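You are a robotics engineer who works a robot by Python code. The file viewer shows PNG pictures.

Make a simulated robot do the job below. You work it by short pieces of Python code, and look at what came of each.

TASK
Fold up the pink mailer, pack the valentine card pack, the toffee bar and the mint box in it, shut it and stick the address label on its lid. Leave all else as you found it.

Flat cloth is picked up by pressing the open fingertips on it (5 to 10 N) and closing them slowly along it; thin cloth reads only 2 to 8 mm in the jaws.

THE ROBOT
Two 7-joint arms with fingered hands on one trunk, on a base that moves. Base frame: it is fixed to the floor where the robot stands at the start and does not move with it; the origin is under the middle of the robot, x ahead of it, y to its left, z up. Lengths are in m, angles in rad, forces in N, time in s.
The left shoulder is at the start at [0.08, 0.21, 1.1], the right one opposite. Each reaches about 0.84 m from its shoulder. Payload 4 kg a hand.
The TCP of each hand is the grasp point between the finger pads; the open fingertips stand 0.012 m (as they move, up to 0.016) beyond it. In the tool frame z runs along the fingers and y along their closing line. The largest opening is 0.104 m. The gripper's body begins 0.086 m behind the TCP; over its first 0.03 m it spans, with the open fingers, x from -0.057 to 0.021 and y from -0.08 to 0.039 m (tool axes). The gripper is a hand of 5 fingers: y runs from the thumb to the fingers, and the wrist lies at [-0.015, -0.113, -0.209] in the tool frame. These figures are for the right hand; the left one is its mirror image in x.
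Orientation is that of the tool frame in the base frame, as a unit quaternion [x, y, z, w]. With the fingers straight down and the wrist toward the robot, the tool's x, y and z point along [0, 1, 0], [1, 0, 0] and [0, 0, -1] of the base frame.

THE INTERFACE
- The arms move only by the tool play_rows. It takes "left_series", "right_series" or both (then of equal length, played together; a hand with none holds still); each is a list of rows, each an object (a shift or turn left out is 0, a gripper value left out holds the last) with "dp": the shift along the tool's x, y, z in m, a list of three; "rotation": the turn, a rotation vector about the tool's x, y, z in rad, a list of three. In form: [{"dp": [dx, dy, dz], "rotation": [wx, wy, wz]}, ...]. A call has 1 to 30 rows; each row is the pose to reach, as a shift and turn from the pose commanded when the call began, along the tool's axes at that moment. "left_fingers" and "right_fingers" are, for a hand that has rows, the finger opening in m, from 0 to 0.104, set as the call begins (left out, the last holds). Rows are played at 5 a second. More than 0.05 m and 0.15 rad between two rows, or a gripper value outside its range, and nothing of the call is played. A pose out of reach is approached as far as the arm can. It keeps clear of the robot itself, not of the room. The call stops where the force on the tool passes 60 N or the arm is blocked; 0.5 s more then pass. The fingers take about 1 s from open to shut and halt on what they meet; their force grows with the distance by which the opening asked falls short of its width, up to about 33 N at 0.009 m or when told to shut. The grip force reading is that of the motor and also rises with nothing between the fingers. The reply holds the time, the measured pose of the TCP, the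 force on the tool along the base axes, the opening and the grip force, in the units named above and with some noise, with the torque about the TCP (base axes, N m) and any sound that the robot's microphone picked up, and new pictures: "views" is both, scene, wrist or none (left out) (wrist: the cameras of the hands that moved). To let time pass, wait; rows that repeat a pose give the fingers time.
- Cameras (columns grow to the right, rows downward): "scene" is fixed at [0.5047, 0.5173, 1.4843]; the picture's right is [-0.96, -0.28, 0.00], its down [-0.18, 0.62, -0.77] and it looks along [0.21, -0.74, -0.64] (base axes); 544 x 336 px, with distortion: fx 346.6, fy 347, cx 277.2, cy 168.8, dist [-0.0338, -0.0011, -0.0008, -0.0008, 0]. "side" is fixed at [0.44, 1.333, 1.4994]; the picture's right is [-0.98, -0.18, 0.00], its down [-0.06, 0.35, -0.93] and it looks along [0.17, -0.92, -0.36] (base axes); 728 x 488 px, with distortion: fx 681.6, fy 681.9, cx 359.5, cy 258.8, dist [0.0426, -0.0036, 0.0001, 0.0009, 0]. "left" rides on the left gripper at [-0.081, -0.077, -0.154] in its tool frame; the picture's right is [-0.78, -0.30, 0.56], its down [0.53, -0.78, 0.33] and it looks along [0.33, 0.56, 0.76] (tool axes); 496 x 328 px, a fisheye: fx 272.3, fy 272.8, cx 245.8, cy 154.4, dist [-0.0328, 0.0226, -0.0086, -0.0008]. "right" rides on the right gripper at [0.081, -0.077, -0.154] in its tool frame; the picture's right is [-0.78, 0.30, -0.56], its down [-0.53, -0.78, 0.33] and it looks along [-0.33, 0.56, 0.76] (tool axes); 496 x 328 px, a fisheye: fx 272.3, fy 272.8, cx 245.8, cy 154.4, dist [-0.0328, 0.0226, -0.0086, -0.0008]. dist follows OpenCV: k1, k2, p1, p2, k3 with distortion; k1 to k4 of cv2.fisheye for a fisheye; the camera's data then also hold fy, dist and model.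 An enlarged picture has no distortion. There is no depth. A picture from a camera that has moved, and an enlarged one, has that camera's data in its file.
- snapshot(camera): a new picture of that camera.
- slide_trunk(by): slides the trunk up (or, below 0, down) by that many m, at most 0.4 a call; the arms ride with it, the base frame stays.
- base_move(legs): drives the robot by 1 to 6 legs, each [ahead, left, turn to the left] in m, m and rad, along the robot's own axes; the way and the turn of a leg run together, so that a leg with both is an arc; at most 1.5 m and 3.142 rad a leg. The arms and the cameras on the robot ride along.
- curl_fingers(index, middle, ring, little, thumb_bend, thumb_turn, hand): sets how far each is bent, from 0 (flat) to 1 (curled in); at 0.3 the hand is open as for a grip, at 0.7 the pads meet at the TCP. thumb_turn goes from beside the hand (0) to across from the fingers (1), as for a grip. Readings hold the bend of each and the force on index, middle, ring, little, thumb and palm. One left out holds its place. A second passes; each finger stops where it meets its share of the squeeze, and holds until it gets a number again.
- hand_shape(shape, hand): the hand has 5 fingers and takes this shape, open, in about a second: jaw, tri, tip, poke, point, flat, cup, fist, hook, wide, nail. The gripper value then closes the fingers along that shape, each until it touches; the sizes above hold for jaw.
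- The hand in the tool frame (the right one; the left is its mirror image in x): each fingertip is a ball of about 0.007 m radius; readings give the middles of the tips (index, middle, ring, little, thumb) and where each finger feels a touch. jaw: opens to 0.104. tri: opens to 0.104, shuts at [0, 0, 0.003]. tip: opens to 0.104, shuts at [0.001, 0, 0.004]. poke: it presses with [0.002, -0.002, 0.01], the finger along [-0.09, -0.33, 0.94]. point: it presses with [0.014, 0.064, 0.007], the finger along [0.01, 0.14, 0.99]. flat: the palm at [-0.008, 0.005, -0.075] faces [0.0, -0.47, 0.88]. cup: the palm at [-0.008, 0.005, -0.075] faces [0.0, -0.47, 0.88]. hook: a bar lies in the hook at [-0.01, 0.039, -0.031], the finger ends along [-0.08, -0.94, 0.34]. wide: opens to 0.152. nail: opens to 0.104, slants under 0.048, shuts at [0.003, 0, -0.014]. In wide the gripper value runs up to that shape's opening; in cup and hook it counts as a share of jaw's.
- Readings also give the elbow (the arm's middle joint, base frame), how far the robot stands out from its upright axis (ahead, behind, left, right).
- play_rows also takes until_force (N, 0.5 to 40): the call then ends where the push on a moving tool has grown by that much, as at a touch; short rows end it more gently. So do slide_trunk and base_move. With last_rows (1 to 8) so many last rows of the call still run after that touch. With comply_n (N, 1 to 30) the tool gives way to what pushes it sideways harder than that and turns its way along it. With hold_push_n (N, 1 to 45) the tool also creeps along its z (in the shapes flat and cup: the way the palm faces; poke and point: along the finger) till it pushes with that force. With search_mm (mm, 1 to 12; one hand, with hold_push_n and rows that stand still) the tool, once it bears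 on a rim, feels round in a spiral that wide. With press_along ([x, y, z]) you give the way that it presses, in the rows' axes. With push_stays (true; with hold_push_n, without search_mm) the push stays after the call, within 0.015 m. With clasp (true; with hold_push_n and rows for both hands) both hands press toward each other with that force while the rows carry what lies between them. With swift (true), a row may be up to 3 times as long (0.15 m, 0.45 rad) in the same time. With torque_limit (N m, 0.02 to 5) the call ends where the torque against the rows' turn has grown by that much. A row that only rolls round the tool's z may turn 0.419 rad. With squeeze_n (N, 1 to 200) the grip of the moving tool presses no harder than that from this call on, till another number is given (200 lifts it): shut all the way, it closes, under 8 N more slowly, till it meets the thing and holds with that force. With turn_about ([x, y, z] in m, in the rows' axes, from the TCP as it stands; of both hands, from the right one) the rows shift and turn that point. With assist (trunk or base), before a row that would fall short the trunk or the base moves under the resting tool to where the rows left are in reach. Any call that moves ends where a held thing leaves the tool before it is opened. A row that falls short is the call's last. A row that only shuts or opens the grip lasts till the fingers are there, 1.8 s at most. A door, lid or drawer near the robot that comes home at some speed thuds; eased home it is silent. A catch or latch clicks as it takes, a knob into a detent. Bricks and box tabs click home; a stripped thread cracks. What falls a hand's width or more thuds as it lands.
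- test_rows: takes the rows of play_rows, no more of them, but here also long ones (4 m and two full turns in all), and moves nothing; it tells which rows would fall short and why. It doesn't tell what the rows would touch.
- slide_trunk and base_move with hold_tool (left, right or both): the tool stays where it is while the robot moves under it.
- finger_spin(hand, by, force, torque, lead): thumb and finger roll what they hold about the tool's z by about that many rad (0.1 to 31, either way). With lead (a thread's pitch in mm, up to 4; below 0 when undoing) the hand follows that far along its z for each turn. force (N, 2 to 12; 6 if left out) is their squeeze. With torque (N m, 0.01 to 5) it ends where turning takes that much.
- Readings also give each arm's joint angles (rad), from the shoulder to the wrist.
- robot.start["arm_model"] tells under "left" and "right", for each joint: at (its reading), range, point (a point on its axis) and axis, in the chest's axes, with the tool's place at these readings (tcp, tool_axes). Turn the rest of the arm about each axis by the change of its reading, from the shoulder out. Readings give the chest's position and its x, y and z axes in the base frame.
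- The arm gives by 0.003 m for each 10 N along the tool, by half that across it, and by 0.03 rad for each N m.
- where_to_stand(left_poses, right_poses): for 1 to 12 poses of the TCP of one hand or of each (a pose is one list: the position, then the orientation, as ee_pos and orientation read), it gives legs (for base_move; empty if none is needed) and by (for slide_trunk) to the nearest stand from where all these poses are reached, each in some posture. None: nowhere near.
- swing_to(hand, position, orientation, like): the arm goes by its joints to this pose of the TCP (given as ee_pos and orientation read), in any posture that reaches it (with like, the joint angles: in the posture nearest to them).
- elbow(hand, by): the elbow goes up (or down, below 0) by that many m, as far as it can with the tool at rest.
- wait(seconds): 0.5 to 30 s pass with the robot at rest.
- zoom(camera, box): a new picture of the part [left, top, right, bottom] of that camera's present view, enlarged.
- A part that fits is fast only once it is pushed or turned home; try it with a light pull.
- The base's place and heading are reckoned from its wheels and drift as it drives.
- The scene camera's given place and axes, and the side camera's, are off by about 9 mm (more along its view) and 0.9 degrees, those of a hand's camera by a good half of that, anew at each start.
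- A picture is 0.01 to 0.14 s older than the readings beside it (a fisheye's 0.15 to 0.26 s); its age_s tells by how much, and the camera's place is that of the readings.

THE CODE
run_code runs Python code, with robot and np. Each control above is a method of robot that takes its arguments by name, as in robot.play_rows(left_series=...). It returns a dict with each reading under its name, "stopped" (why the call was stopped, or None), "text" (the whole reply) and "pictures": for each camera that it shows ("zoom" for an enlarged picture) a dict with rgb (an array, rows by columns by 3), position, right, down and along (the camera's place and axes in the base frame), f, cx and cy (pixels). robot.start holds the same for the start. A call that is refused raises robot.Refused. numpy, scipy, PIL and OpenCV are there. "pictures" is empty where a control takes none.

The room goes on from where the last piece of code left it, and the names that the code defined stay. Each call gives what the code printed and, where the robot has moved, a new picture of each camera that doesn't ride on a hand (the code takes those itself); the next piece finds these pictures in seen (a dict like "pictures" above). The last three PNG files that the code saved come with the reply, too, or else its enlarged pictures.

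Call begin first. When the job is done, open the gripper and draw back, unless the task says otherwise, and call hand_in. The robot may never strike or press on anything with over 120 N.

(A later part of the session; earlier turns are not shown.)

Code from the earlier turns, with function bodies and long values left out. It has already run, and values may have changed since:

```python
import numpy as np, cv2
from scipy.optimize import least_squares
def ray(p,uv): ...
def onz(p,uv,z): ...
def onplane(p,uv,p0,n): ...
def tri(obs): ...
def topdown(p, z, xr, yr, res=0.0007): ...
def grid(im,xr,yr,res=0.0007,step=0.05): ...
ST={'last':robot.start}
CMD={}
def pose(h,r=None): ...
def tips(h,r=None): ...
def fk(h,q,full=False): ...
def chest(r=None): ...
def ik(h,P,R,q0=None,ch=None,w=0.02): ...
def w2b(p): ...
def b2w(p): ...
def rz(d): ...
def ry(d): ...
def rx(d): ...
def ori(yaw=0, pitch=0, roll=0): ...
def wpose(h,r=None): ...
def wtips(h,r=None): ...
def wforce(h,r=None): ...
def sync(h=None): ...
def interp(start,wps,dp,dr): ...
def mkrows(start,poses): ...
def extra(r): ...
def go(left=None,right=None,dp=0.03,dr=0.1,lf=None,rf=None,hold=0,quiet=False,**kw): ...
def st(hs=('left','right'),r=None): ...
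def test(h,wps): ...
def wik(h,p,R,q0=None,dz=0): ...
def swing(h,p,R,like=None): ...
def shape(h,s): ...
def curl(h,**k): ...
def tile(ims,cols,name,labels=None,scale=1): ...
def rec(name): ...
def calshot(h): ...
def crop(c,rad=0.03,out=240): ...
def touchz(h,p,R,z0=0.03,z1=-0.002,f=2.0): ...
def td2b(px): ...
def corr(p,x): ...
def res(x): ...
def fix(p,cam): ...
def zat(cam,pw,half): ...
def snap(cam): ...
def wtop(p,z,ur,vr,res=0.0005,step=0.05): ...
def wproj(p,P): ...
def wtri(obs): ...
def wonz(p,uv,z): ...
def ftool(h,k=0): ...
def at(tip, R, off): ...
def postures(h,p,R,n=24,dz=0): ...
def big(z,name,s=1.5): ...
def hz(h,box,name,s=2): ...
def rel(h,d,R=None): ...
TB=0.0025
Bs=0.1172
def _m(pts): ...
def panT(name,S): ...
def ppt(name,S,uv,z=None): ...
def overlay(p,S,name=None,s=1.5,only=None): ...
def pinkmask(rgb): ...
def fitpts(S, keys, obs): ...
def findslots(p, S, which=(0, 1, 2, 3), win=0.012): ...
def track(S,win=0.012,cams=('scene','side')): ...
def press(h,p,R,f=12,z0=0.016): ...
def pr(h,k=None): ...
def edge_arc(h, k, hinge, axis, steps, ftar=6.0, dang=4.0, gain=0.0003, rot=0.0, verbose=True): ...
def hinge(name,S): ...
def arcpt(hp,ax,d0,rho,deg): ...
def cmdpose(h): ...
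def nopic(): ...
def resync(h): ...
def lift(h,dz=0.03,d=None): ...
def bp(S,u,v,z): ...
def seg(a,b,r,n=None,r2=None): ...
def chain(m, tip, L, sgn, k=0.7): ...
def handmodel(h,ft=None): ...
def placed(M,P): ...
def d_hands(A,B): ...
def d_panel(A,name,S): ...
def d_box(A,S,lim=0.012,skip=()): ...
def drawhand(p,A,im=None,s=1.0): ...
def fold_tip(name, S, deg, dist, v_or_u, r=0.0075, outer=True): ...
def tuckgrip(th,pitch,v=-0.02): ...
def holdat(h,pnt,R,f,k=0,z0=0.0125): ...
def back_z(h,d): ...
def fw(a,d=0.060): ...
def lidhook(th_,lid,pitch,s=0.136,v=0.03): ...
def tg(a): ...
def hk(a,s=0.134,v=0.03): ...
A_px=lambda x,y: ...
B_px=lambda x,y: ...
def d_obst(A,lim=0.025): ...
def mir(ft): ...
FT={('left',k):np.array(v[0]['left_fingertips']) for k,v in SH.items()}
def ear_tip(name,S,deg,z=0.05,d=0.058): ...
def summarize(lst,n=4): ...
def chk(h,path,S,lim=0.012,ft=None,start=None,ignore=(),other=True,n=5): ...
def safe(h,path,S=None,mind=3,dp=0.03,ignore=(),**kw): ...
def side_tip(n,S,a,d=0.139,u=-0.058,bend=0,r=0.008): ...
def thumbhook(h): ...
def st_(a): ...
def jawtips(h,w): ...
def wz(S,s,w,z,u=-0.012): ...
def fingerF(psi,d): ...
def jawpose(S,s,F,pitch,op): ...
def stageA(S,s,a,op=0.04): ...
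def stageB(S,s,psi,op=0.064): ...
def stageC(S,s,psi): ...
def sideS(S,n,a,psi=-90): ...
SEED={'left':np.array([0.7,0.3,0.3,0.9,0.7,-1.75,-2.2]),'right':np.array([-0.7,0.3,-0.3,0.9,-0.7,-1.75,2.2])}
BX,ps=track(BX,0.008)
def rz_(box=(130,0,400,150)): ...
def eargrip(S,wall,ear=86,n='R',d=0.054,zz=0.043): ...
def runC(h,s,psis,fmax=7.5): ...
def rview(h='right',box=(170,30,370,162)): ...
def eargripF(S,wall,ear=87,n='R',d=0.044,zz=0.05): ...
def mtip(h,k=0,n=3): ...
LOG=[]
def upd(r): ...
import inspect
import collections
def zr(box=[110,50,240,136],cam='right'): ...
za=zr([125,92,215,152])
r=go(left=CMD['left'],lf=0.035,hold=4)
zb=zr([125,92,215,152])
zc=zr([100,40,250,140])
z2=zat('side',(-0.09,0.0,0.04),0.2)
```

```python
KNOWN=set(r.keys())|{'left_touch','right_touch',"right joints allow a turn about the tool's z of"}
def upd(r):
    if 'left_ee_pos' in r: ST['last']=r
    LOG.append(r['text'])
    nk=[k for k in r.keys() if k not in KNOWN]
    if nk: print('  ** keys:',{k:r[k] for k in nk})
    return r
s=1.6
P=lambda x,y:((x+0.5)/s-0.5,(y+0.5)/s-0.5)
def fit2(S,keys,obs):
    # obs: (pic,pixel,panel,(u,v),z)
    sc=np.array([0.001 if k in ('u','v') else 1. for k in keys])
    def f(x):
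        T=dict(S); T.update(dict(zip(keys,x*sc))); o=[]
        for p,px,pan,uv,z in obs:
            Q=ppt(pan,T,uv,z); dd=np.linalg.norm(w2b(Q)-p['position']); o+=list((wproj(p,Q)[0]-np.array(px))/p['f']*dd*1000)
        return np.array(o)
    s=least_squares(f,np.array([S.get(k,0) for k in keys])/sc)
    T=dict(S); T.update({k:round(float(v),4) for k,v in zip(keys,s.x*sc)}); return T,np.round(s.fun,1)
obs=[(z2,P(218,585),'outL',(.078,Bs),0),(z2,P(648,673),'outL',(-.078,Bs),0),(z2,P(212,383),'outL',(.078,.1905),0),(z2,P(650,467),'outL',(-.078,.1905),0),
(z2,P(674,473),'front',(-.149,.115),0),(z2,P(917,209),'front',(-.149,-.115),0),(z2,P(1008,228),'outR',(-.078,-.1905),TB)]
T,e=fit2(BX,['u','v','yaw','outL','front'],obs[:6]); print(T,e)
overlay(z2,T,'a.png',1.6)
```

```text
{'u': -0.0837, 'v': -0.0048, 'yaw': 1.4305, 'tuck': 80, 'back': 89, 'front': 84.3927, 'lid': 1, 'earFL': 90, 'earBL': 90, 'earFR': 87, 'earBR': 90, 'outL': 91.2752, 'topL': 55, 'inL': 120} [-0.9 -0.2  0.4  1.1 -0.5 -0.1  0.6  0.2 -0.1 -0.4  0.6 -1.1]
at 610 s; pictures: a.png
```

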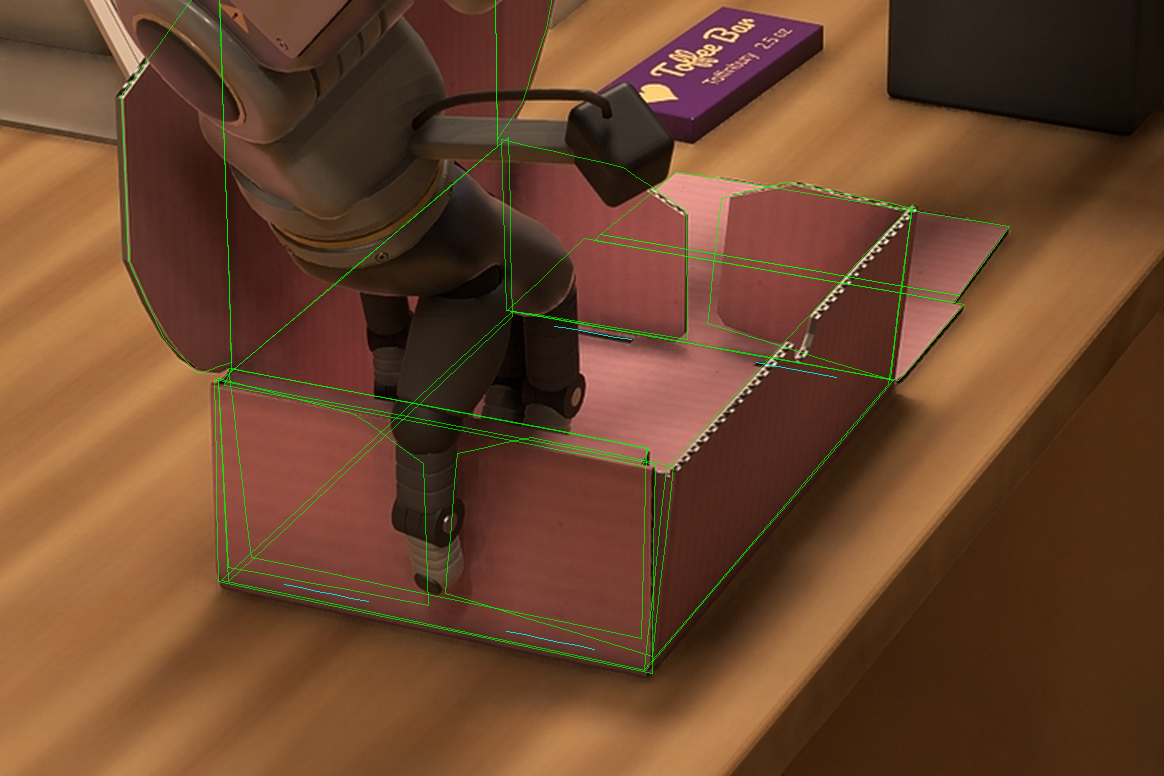

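```python
BX=dict(T,topL=75,inL=104)
R=ori(75,25); off=ftool('right',0); print(off)
tipP=bp(BX,-0.058,0.1120,0.0775+0.007)
P1=at(tipP+[0,0,0.012],R,off); P0=at(tipP+[0,-0.04,0.045],R,off)
print(chk('right',[P0,P1],BX)); print(test('right',[P0,P1,at(tipP-[0,0,0.006],R,off)]))
```

```text
[ 0.0151  0.0625 -0.0002]
[(3, 'ring', 'other index'), (12, 'index', 'topL'), (17, 'index', 'other palm')]
every row is in reach
right fingertips at the last pose, as now bent (base frame): [[0.652, 0.077, 0.88], [0.629, -0.011, 0.902], [0.64, -0.023, 0.906], [0.649, -0.03, 0.909], [0.628, 0.044, 0.89]]
at 610 s; pictures: scene, side
```

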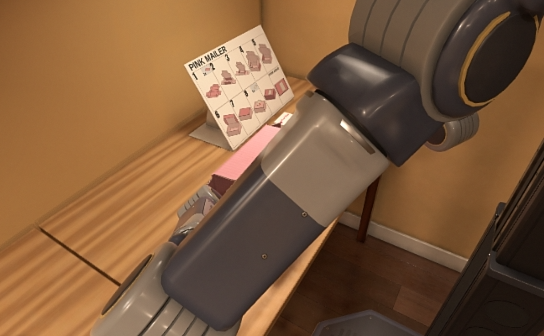

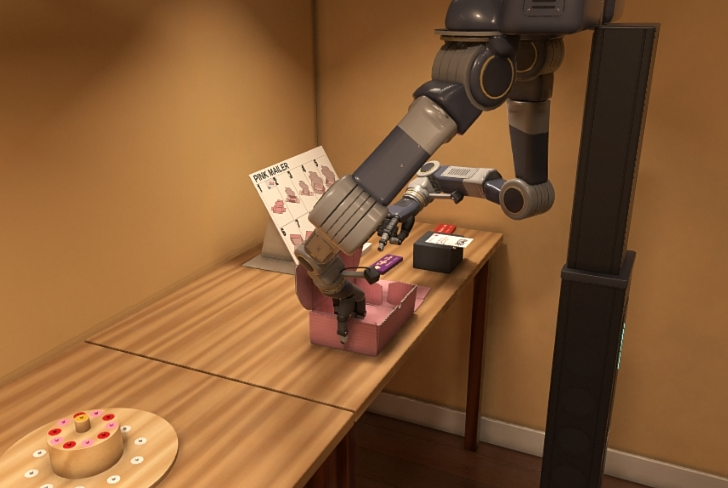

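```python
go(left=CMD['left'],lf=0.014,hold=4)
print(chk('right',[P0,P1],BX))
go(right=[P0,P1],dp=0.025)
r=go(right=at(tipP-[0,0,0.012],R,off),dp=0.002,until_force=3); pr('right',0)
za=zat('side',(-0.15,0.11,0.06),0.05)
resync('right')
for f in (8,8,8):
    r=go(right=rel('right',[0,0,-0.008]),dp=0.001,until_force=f); pr('right',0); print(wtips('right')[0],wforce('right'))
    resync('right')
zb=zat('side',(-0.15,0.11,0.06),0.05)
tile([za['rgb'],zb['rgb']],2,'a.png')
st()
```

```text
[(3, 'ring', 'other index'), (12, 'index', 'topL'), (17, 'index', 'other palm')]
  ** keys: {'stopped in row 1 (left hand)': 'the held thing left the tool; the commanded pose is now the measured one'}
  > stopped in row 1 (left hand): the held thing left the tool; the commanded pose is now the measured one
r [-0.1429  0.1056  0.0711] F [ 0.1 -1.4 -0.4] [1.2, 0.0, 0.1, 0.1, 0.0, 0.0] [0.0119, 0.0688, 0.0053]
r [-0.1419  0.1051  0.0621] F [0.1 0.3 0.1] [0.0, 0.0, 0.1, 0.0, 0.1, 0.1] None
[-0.1419  0.1051  0.0621] [0.1158 0.3414 0.1   ]
r [-0.1413  0.1048  0.0554] F [ 0.1  1.1 -0.4] [0.1, 0.1, 0.0, 0.0, 0.0, 0.0] None
[-0.1413  0.1048  0.0554] [ 0.1284  1.0694 -0.4   ]
r [-0.1406  0.1053  0.0473] F [ 0.4 -0.2 -1. ] [0.0, 0.0, 0.1, 0.0, 0.0, 0.0] None
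[-0.1406  0.1053  0.0473] [ 0.3673 -0.2124 -1.    ]
left t 644.8 p [-0.0987  0.1073  0.0391] err [ 0.3 -0.3  1. ] rerr [ 0.003  0.    -0.001] F [-0.6 -0.8  0.1] w 0.0139 ff [0.1, 0.1, 0.1, 0.3, 0.2, 0.0] q [0.997, 0.876, -2.162, 1.386, 1.517, -0.661, -1.21]
right t 644.8 p [-0.1432  0.0476  0.0208] err [ 1.2 -0.   0.6] rerr [0.001 0.004 0.002] F [ 0.4 -0.2 -1. ] w 0.0958 ff [0.0, 0.0, 0.1, 0.0, 0.0, 0.0] q [-0.056, -0.168, -0.257, 1.204, 1.309, -0.85, -1.864]
at 645 s; pictures: scene, side, a.png
```

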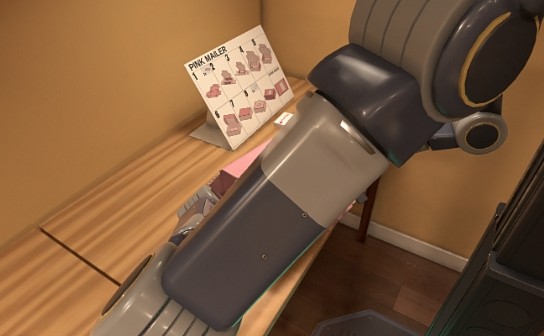

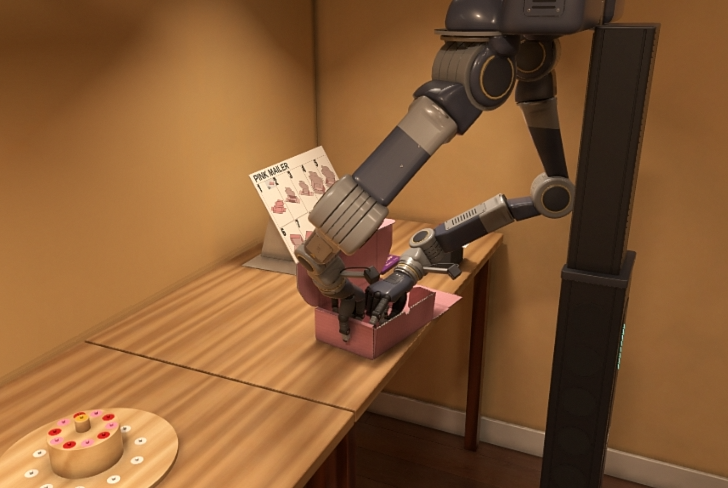

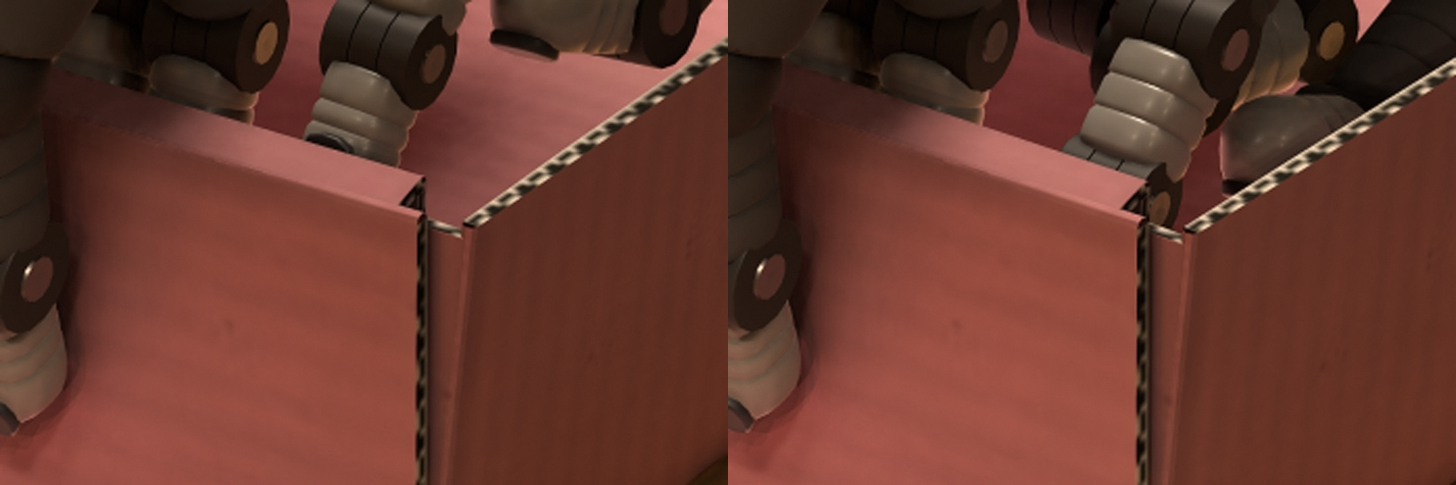

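```python
r=go(right=[rel('right',[0,-0.004,0.0]),rel('right',[0,-0.006,0.07])],dp=0.01,until_force=4); st('right')
z2=zat('side',(-0.09,0.0,0.04),0.2); big(z2,'b.png',1.6)
c=snap('right'); big(c,'c.png',1.6)
```

```text
right t 648.1 p [-0.1429  0.0422  0.0909] err [1.5 0.6 0.7] rerr [0.001 0.004 0.002] F [-0.3 -0.8 -0.2] w 0.0958 ff [0.0, 0.0, 0.0, 0.0, 0.0, 0.1] q [-0.068, -0.255, -0.216, 1.513, 1.124, -0.951, -1.606]
at 648 s; pictures: scene, side, b.png, c.png
```

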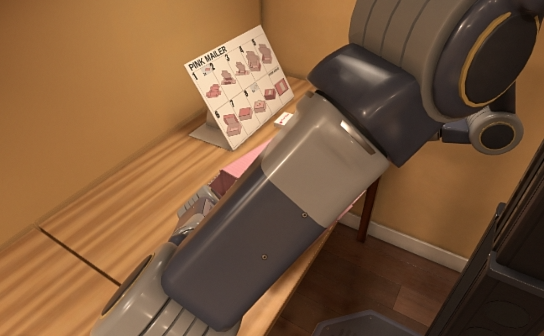

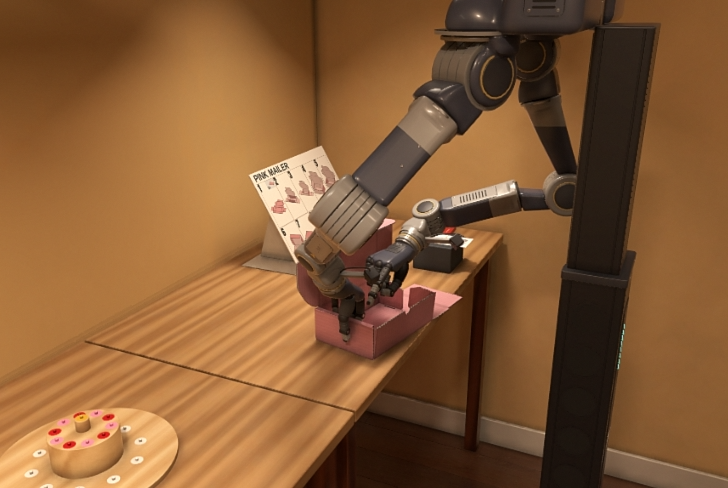

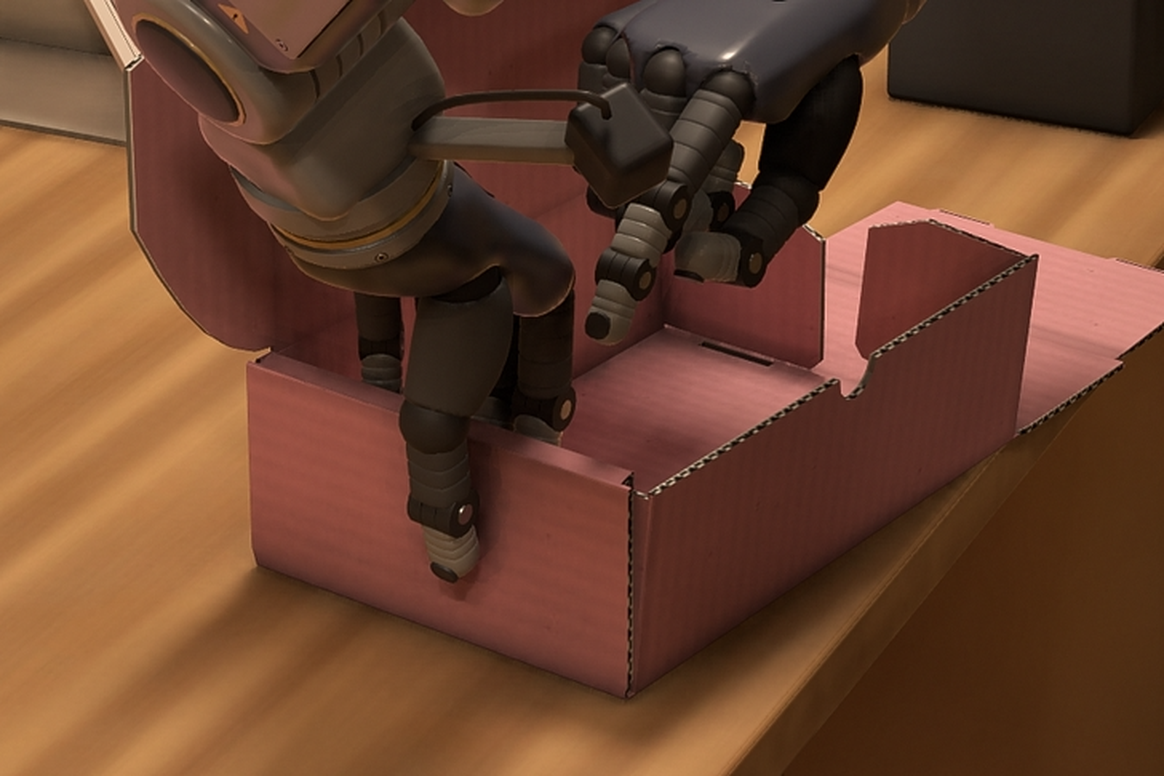

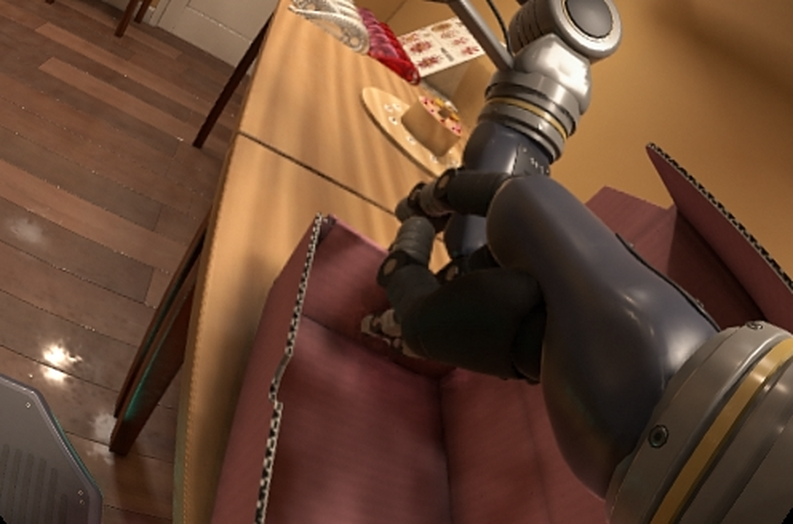

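```python
obs=[(z2,P(256,563),'outL',(.078,Bs),0),(z2,P(627,695),'outL',(-.078,Bs),0),(z2,P(248,362),'outL',(.078,.1905),0),(z2,P(629,490),'outL',(-.078,.1905),0),
(z2,P(653,495),'front',(-.149,.115),0),(z2,P(1039,257),'front',(-.149,-.115),0),(z2,P(1122,363),'outR',(-.078,-.1905),TB),(z2,P(896,201),'inR',(.0705,-.2678),TB),(z2,P(735,353),'base',(.0405,-.1112),TB)]
T,e=fit2(dict(BX,yaw=-14,u=-0.11),['u','v','yaw','outL','front'],obs); print(T,e)
overlay(z2,T,'a.png',1.6); BX=T
```

```text
{'u': -0.1123, 'v': -0.0039, 'yaw': -11.7243, 'tuck': 80, 'back': 89, 'front': 84.111, 'lid': 1, 'earFL': 90, 'earBL': 90, 'earFR': 87, 'earBR': 90, 'outL': 90.6876, 'topL': 75, 'inL': 104} [-1.4 -0.5  0.3  1.4 -0.2  0.1  0.4 -0.   0.   0.3  0.2 -0.8  0.5 -0.9  0.4 -0.4 -0.1 -0. ]
at 648 s; pictures: a.png
```

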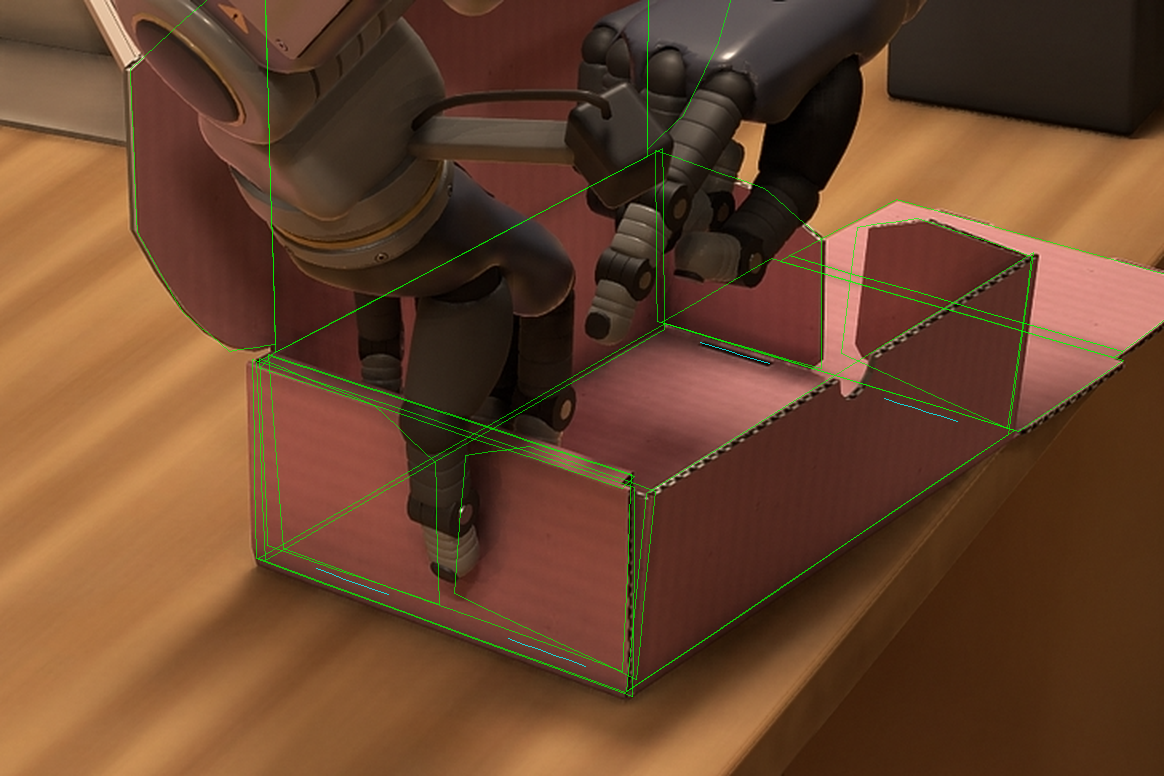

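```python
import dis,io
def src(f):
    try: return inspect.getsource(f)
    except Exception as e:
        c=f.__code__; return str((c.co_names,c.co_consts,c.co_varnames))
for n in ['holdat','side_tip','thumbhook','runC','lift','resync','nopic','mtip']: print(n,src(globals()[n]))
print(FT[('right','thumbhook')],FT[('left','poke')])
RT=ori(45+BX['yaw']*0,35); offT=np.array(FT[('right','thumbhook')][4])
Mr=handmodel('right',FT[('right','thumbhook')]); Ml=handmodel('left',FT[('left','poke')])
offP=np.array(FT[('left','poke')][0])
for yawH,pit,uu,vv in [(-58,5,-0.003,-0.045),(-70,5,-0.003,-0.045),(-58,5,0.0,-0.06),(-70,10,0,-0.06),(-70,0,0,-0.07)]:
    H=at(bp(BX,uu,vv,0.0095),ori(yawH,pit),offP); A=placed(Ml,H)
    print(yawH,pit,uu,vv,d_box(A,BX,0.02)[:6], wik('left',*H,SEED['left'])[0].round(2))
    for a in (-3.2,20,45,60,80):
        Pp=at(side_tip('R',BX,a,u=-0.061),RT,offT); B=placed(Mr,Pp)
        print('   ',a,d_hands(A,B),d_box(A,dict(BX,outR=a),0.015,skip=('base',))[:2], d_box(B,dict(BX,outR=max(a,0)),0.012)[:4],d_obst(B))
```

```text
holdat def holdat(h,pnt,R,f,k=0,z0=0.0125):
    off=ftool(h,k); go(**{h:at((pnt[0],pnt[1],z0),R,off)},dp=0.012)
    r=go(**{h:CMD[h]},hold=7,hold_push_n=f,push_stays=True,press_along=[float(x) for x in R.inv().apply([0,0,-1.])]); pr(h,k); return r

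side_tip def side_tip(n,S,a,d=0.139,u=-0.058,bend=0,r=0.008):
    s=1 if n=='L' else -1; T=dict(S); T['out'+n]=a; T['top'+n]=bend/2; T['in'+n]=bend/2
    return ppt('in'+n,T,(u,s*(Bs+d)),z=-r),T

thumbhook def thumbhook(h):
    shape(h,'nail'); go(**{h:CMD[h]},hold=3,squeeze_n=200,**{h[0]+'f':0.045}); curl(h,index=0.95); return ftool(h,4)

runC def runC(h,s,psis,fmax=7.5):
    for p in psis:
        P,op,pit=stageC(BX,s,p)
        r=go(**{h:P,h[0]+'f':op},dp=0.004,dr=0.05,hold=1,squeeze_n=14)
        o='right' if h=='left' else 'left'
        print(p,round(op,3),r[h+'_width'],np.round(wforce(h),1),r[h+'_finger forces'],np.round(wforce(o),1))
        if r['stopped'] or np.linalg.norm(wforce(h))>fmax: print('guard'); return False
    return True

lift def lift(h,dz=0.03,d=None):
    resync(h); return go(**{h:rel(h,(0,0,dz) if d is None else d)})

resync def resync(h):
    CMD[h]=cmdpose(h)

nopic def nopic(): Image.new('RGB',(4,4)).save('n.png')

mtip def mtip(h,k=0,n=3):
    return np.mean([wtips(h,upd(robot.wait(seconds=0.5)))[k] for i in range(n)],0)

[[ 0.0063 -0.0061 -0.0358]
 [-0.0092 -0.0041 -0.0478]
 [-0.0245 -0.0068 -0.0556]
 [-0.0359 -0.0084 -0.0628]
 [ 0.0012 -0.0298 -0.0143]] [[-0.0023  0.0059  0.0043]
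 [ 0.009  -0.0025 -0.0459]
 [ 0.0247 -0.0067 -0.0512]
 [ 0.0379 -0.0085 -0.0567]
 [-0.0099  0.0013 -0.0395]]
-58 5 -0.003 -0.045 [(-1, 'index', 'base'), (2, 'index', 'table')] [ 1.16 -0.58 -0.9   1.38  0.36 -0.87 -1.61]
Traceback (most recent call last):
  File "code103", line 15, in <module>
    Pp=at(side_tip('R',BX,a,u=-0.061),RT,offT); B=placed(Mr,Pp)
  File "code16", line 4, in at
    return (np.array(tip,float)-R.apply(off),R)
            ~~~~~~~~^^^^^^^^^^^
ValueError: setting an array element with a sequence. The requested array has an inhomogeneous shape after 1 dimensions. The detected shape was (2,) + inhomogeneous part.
at 648 s; pictures: none, as the robot has not moved
```

```python
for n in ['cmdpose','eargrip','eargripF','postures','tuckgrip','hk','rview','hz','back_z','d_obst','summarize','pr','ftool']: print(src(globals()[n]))
for yawH,pit,uu,vv in [(-58,5,-0.003,-0.045),(-70,5,-0.003,-0.045),(-58,5,0.0,-0.06),(-70,10,0,-0.06)]:
    H=at(bp(BX,uu,vv,0.0095),ori(yawH,pit),offP); A=placed(Ml,H)
    print(yawH,pit,uu,vv,d_box(A,BX,0.02)[:6], wik('left',*H,SEED['left'])[0].round(2))
    for a in (-3.2,20,45,60,80):
        Pp=at(side_tip('R',BX,a,u=-0.061)[0],RT,offT); B=placed(Mr,Pp)
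        print('   ',a,d_hands(A,B),d_box(A,dict(BX,outR=a),0.015,skip=('base',))[:2], d_box(B,dict(BX,outR=max(a,0)),0.012)[:4],d_obst(B))
```

```text
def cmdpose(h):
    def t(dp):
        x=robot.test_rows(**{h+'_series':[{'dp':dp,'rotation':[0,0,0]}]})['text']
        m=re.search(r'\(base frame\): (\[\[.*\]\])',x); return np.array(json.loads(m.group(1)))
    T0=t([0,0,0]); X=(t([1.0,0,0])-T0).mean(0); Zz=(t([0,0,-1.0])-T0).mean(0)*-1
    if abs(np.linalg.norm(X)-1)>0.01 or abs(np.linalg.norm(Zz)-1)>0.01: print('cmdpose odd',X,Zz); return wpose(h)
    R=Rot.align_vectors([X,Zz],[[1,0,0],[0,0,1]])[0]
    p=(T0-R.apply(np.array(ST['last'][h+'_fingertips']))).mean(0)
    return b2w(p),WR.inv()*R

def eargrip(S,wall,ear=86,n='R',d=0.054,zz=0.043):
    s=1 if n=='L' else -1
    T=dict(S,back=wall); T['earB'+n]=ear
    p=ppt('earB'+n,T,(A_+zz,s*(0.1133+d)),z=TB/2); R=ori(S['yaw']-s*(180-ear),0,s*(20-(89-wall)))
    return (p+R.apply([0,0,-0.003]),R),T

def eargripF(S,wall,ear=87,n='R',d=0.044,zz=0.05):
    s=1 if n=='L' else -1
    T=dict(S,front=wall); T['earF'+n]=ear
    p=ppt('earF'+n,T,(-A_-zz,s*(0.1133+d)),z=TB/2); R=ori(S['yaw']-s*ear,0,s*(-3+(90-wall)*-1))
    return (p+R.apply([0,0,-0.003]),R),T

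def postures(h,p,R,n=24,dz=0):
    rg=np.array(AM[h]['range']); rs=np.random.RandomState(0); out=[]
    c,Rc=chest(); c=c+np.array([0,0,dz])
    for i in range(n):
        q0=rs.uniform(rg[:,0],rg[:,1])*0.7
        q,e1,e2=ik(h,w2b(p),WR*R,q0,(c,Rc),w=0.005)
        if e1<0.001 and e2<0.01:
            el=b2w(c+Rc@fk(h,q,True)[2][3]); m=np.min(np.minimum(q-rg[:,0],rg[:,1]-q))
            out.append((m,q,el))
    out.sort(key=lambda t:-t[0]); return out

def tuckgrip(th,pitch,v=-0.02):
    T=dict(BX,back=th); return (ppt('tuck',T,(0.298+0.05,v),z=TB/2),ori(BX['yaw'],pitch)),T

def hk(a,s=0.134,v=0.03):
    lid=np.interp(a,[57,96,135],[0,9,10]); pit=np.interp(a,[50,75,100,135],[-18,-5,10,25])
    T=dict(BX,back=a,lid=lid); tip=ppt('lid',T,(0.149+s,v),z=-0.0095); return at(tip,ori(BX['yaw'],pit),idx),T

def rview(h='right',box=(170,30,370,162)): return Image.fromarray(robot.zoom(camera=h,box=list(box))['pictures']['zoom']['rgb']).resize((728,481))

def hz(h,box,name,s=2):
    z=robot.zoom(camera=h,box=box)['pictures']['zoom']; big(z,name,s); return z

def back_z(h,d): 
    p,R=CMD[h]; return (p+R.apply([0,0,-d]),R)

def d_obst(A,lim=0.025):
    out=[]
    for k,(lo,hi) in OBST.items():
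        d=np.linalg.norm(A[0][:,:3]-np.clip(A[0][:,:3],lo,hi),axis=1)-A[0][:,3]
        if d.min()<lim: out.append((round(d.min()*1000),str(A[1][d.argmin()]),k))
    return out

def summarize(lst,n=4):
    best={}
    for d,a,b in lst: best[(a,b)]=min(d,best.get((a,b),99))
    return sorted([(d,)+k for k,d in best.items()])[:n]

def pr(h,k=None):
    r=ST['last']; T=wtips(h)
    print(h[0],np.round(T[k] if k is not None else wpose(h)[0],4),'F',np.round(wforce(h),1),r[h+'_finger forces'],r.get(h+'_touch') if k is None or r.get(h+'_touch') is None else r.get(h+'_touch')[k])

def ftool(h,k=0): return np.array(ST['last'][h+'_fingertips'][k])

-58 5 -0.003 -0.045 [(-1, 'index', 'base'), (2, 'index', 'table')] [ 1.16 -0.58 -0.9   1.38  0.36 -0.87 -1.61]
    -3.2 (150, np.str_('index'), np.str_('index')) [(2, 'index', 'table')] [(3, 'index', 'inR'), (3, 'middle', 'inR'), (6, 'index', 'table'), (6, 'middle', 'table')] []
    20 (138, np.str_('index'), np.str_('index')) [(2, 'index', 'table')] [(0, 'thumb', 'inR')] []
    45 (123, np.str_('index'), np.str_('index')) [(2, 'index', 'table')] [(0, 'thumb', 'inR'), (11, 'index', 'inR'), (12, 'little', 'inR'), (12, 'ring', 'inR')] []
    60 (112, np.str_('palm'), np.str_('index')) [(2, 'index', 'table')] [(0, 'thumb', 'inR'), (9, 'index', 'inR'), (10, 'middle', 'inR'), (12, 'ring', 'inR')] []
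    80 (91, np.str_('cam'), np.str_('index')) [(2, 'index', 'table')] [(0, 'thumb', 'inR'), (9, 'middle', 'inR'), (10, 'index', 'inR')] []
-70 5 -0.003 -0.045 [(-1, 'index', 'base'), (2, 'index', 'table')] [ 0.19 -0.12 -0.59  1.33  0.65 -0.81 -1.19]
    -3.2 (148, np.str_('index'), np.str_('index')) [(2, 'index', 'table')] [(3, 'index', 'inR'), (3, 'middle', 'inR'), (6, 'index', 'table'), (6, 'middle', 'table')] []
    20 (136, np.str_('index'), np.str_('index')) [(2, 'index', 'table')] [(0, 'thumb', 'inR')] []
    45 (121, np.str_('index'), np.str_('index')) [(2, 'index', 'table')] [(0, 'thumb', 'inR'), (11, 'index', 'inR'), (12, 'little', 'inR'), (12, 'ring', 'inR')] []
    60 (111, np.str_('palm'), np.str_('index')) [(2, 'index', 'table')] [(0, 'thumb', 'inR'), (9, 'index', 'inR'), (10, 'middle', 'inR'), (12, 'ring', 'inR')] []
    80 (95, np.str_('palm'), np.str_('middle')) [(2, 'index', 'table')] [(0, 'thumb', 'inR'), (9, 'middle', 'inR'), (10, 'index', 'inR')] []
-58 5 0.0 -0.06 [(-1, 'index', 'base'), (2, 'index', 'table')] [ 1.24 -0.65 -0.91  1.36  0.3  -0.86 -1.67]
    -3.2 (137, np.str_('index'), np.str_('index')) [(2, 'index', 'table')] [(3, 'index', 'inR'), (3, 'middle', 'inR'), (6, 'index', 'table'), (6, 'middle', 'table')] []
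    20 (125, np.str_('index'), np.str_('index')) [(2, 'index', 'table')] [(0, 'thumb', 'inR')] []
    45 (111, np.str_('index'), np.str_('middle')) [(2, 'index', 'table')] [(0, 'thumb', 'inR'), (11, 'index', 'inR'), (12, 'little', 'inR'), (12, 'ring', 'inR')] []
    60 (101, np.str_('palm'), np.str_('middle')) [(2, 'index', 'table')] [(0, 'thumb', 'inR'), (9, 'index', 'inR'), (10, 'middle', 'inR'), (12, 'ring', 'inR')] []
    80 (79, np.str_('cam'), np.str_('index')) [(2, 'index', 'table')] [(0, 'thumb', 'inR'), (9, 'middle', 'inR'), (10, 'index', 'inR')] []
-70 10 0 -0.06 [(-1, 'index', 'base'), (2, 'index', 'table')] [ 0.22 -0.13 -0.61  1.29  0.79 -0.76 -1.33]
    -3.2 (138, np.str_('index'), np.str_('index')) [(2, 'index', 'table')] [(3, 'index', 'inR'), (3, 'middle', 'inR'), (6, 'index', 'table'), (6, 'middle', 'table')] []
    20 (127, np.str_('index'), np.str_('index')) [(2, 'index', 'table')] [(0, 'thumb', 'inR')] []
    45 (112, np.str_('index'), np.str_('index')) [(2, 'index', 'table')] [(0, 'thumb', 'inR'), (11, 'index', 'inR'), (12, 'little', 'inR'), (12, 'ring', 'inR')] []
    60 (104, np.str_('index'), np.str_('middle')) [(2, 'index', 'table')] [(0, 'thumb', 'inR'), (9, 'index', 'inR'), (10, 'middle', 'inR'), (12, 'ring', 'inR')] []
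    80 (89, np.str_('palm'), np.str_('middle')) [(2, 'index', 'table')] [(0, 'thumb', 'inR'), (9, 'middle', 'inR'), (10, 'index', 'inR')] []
at 648 s; pictures: none, as the robot has not moved
```

```python
PE=at(side_tip('R',BX,-3.2,u=-0.061)[0],RT,offT); print(PE[0])
Pa=(PE[0]+[-0.05,0,0.14],RT)
path=[rel('right',[-0.03,-0.05,0.06]),Pa]
print(chk('right',path,BX),test('right',path+[(PE[0]+[-0.05,0,0],RT),PE]))
go(right=path); thumbhook('right'); st('right')
go(left=CMD['left'],lf=0.04,hold=4)
HL=at(bp(BX,-0.003,-0.055,0.0095),ori(-70,8),offP)
pl=[rel('left',[0,0,0.075]),(HL[0]+[-0.01,0.03,0.11],HL[1])]
print(chk('left',pl,BX),test('left',pl+[HL]))
```

```text
[-0.2    -0.2194 -0.0104]
[(19, 'index', 'other palm')] every row is in reach
right fingertips at the last pose, as now bent (base frame): [[0.551, -0.186, 0.826], [0.485, -0.251, 0.834], [0.488, -0.267, 0.836], [0.492, -0.278, 0.84], [0.513, -0.203, 0.83]]
right t 654.8 p [-0.2506 -0.219   0.1309] err [-0.5  0.4  1.3] rerr [-0.001 -0.001  0.   ] F [ 0.1 -0.5  0.5] w 0.0175 ff [0.1, 0.0, 0.0, 0.1, 0.1, 0.1] q [0.157, -0.695, 0.623, 1.606, 1.689, -1.511, -2.096]
[(-1, 'palm', 'tuck'), (10, 'ring', 'inL'), (11, 'little', 'inL'), (12, 'ring', 'topL')] every row is in reach
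left fingertips at the last pose, as now bent (base frame): [[0.625, -0.106, 0.814], [0.642, -0.105, 0.814], [0.657, -0.103, 0.817], [0.673, -0.103, 0.83], [0.626, -0.051, 0.807]]
at 656 s; pictures: scene, side
```

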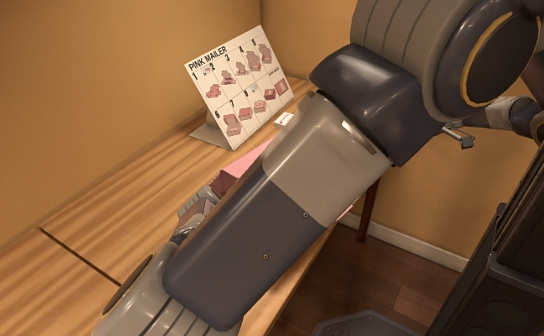

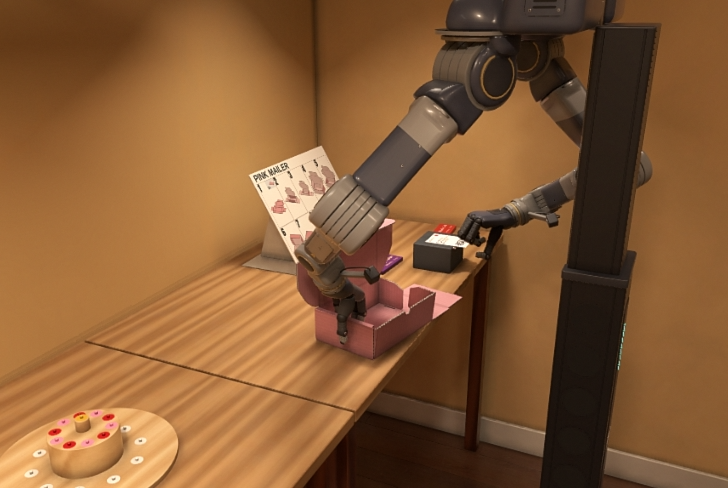

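```python
HL=at(bp(BX,-0.012,-0.055,0.0095),ori(-68,8),offP)
pl=[rel('left',[-0.015,0,0.03]),rel('left',[-0.04,0,0.07]),(np.array([-0.165,0.03,0.115]),HL[1])]
print(chk('left',pl,BX,lim=0.02))
pl2=[(HL[0]+[-0.02,0.02,0.07],HL[1]),(HL[0]+[0,0,0.015],HL[1])]
print(chk('left',pl2,BX,lim=0.02,ft=FT[('left','poke')],start=pl[-1])); print(test('left',pl+pl2+[HL]))
```

```text
[(10, 'thumb', 'outL'), (11, 'ring', 'inL'), (11, 'thumb', 'topL'), (12, 'little', 'inL'), (13, 'thumb', 'earFL')]
[(14, 'index', 'base'), (17, 'index', 'table'), (18, 'thumb', 'front')]
every row is in reach
left fingertips at the last pose, as now bent (base frame): [[0.617, -0.102, 0.814], [0.634, -0.1, 0.814], [0.65, -0.098, 0.817], [0.666, -0.097, 0.83], [0.617, -0.047, 0.807]]
at 656 s; pictures: scene, side
```

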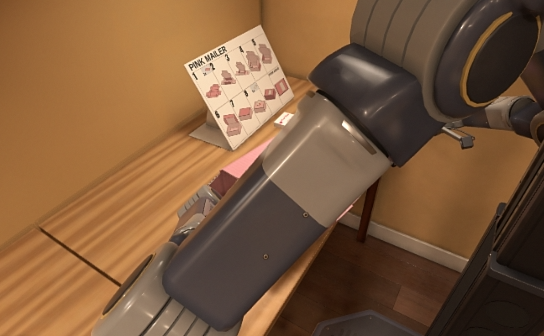

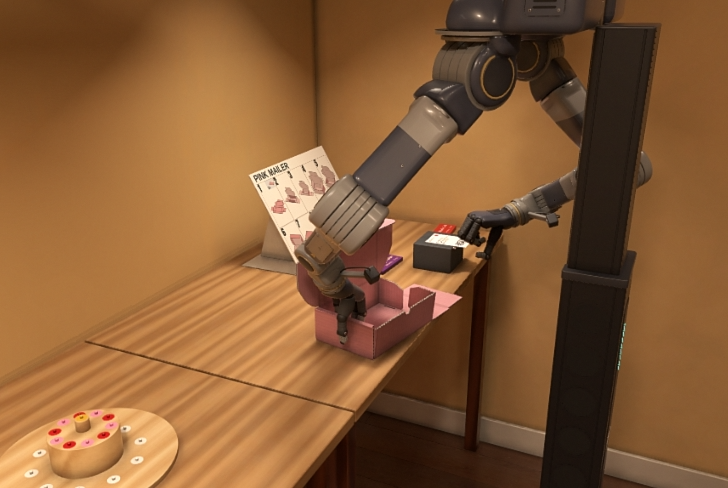

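```python
go(left=pl,dp=0.015); shape('left','poke'); st('left')
z2=zat('side',(-0.11,-0.03,0.04),0.22); overlay(z2,BX,'a.png',1.6)
```

```text
left t 661.1 p [-0.1659  0.0298  0.1158] err [-0.9 -0.2  0.8] rerr [ 0.003  0.002 -0.001] F [-0.3  0.8 -0.2] w 0.0 ff [0.0, 0.0, 0.0, 0.0, 0.0, 0.0] q [1.492, 0.733, -2.47, 1.864, 0.737, -0.529, -0.396]
at 661 s; pictures: scene, side, a.png
```

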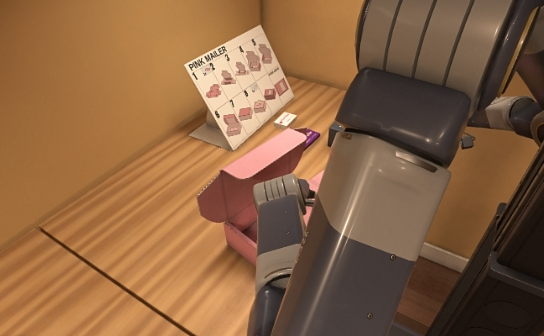

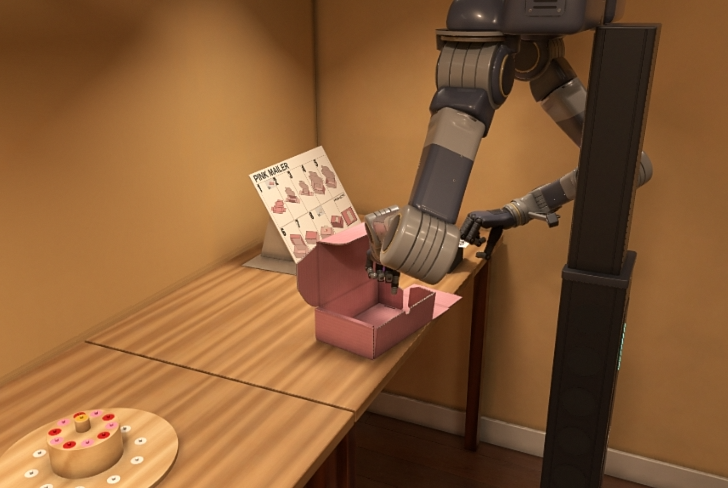

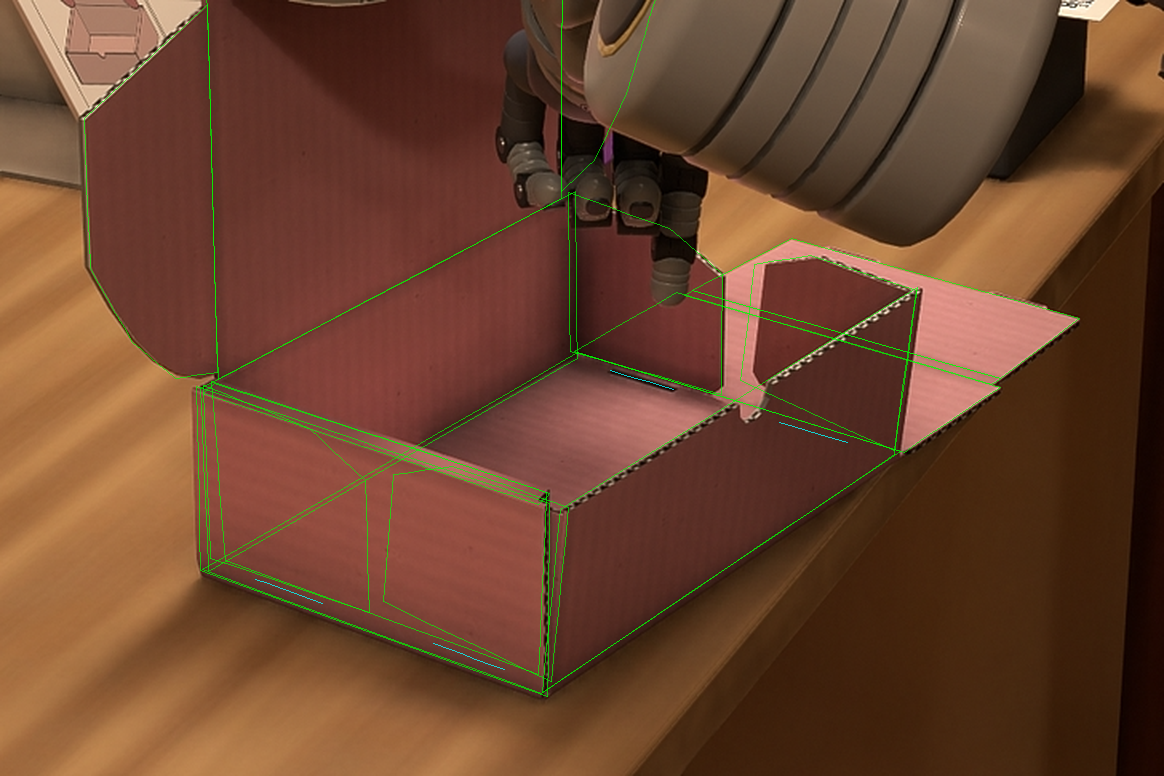

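```python
print(b2w(ST['last']['left_elbow']))
go(left=pl2,dp=0.015)
hp=bp(BX,-0.012,-0.055,0)
holdat('left',hp,HL[1],14); print(b2w(ST['last']['left_elbow']))
offT=ftool('right',4); print(offT)
PE=at(side_tip('R',BX,-3.2,u=-0.061)[0],RT,offT)
go(right=[(PE[0]+[-0.04,0,0.0],RT)],dp=0.025)
r=go(right=PE,dp=0.005,until_force=3); pr('right',4)
tile([zat('side',(-0.2,-0.22,0.02),0.12)['rgb'],rview('right',(100,60,400,258))],2,'a.png')
```

```text
[-0.361   0.4135  0.3765]
  ** keys: {'left_still pressing with': 14}
l [-0.1337 -0.0589  0.0092] F [-2.1  5.3 14.3] [14.8, 0.0, 0.1, 0.1, 0.0, 0.0] [-0.0071, -0.0063, 0.0073]
[-0.3434  0.2871  0.3034]
[ 0.0004 -0.0304 -0.0143]
  ** keys: {'left_still pressing with': 14}
  ** keys: {'left_still pressing with': 14}
r [-0.2238 -0.2408 -0.0171] F [-0.8  0.5  0.7] [0.0, 0.0, 0.0, 0.0, 0.0, 0.0] None
at 672 s; pictures: scene, side, a.png
```

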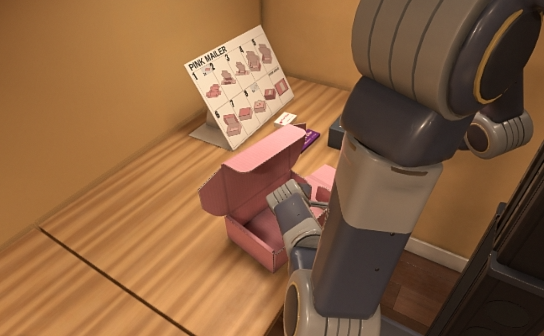

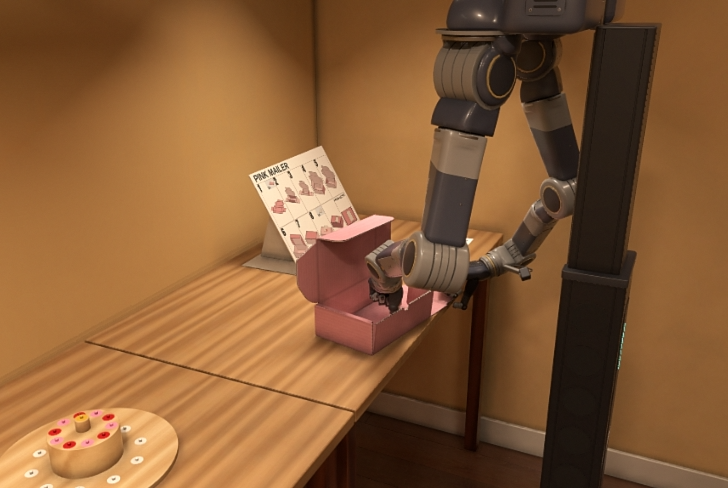

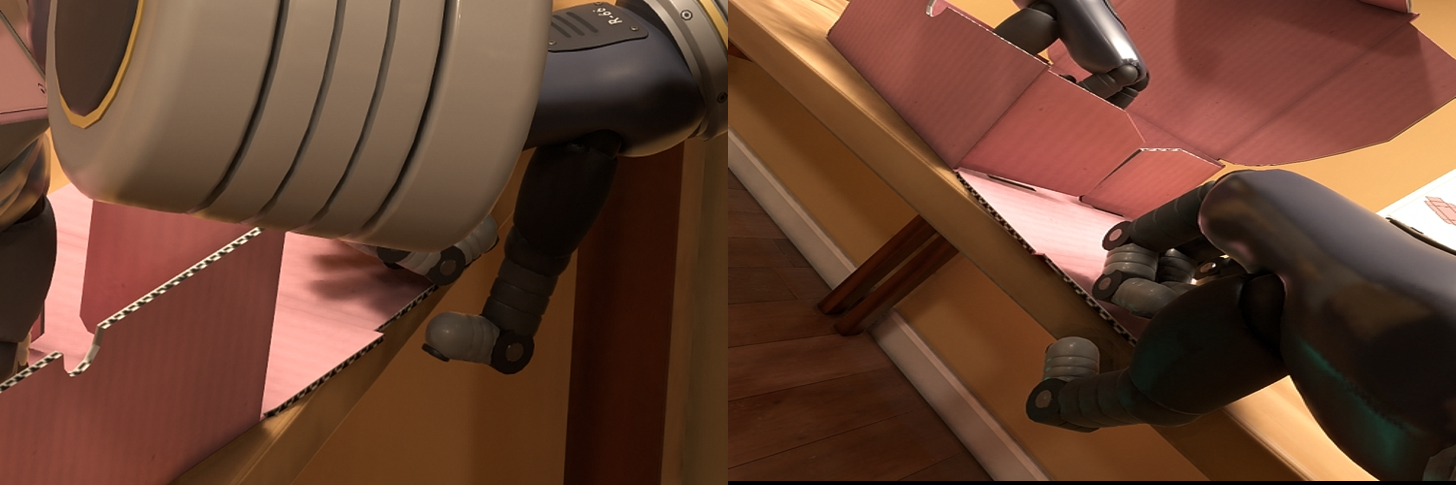

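```python
KNOWN|={'left_still pressing with','right_still pressing with'}
z2=zat('side',(-0.11,-0.03,0.04),0.22); overlay(z2,BX,'a.png',1.6)
```

```text
at 672 s; pictures: a.png
```

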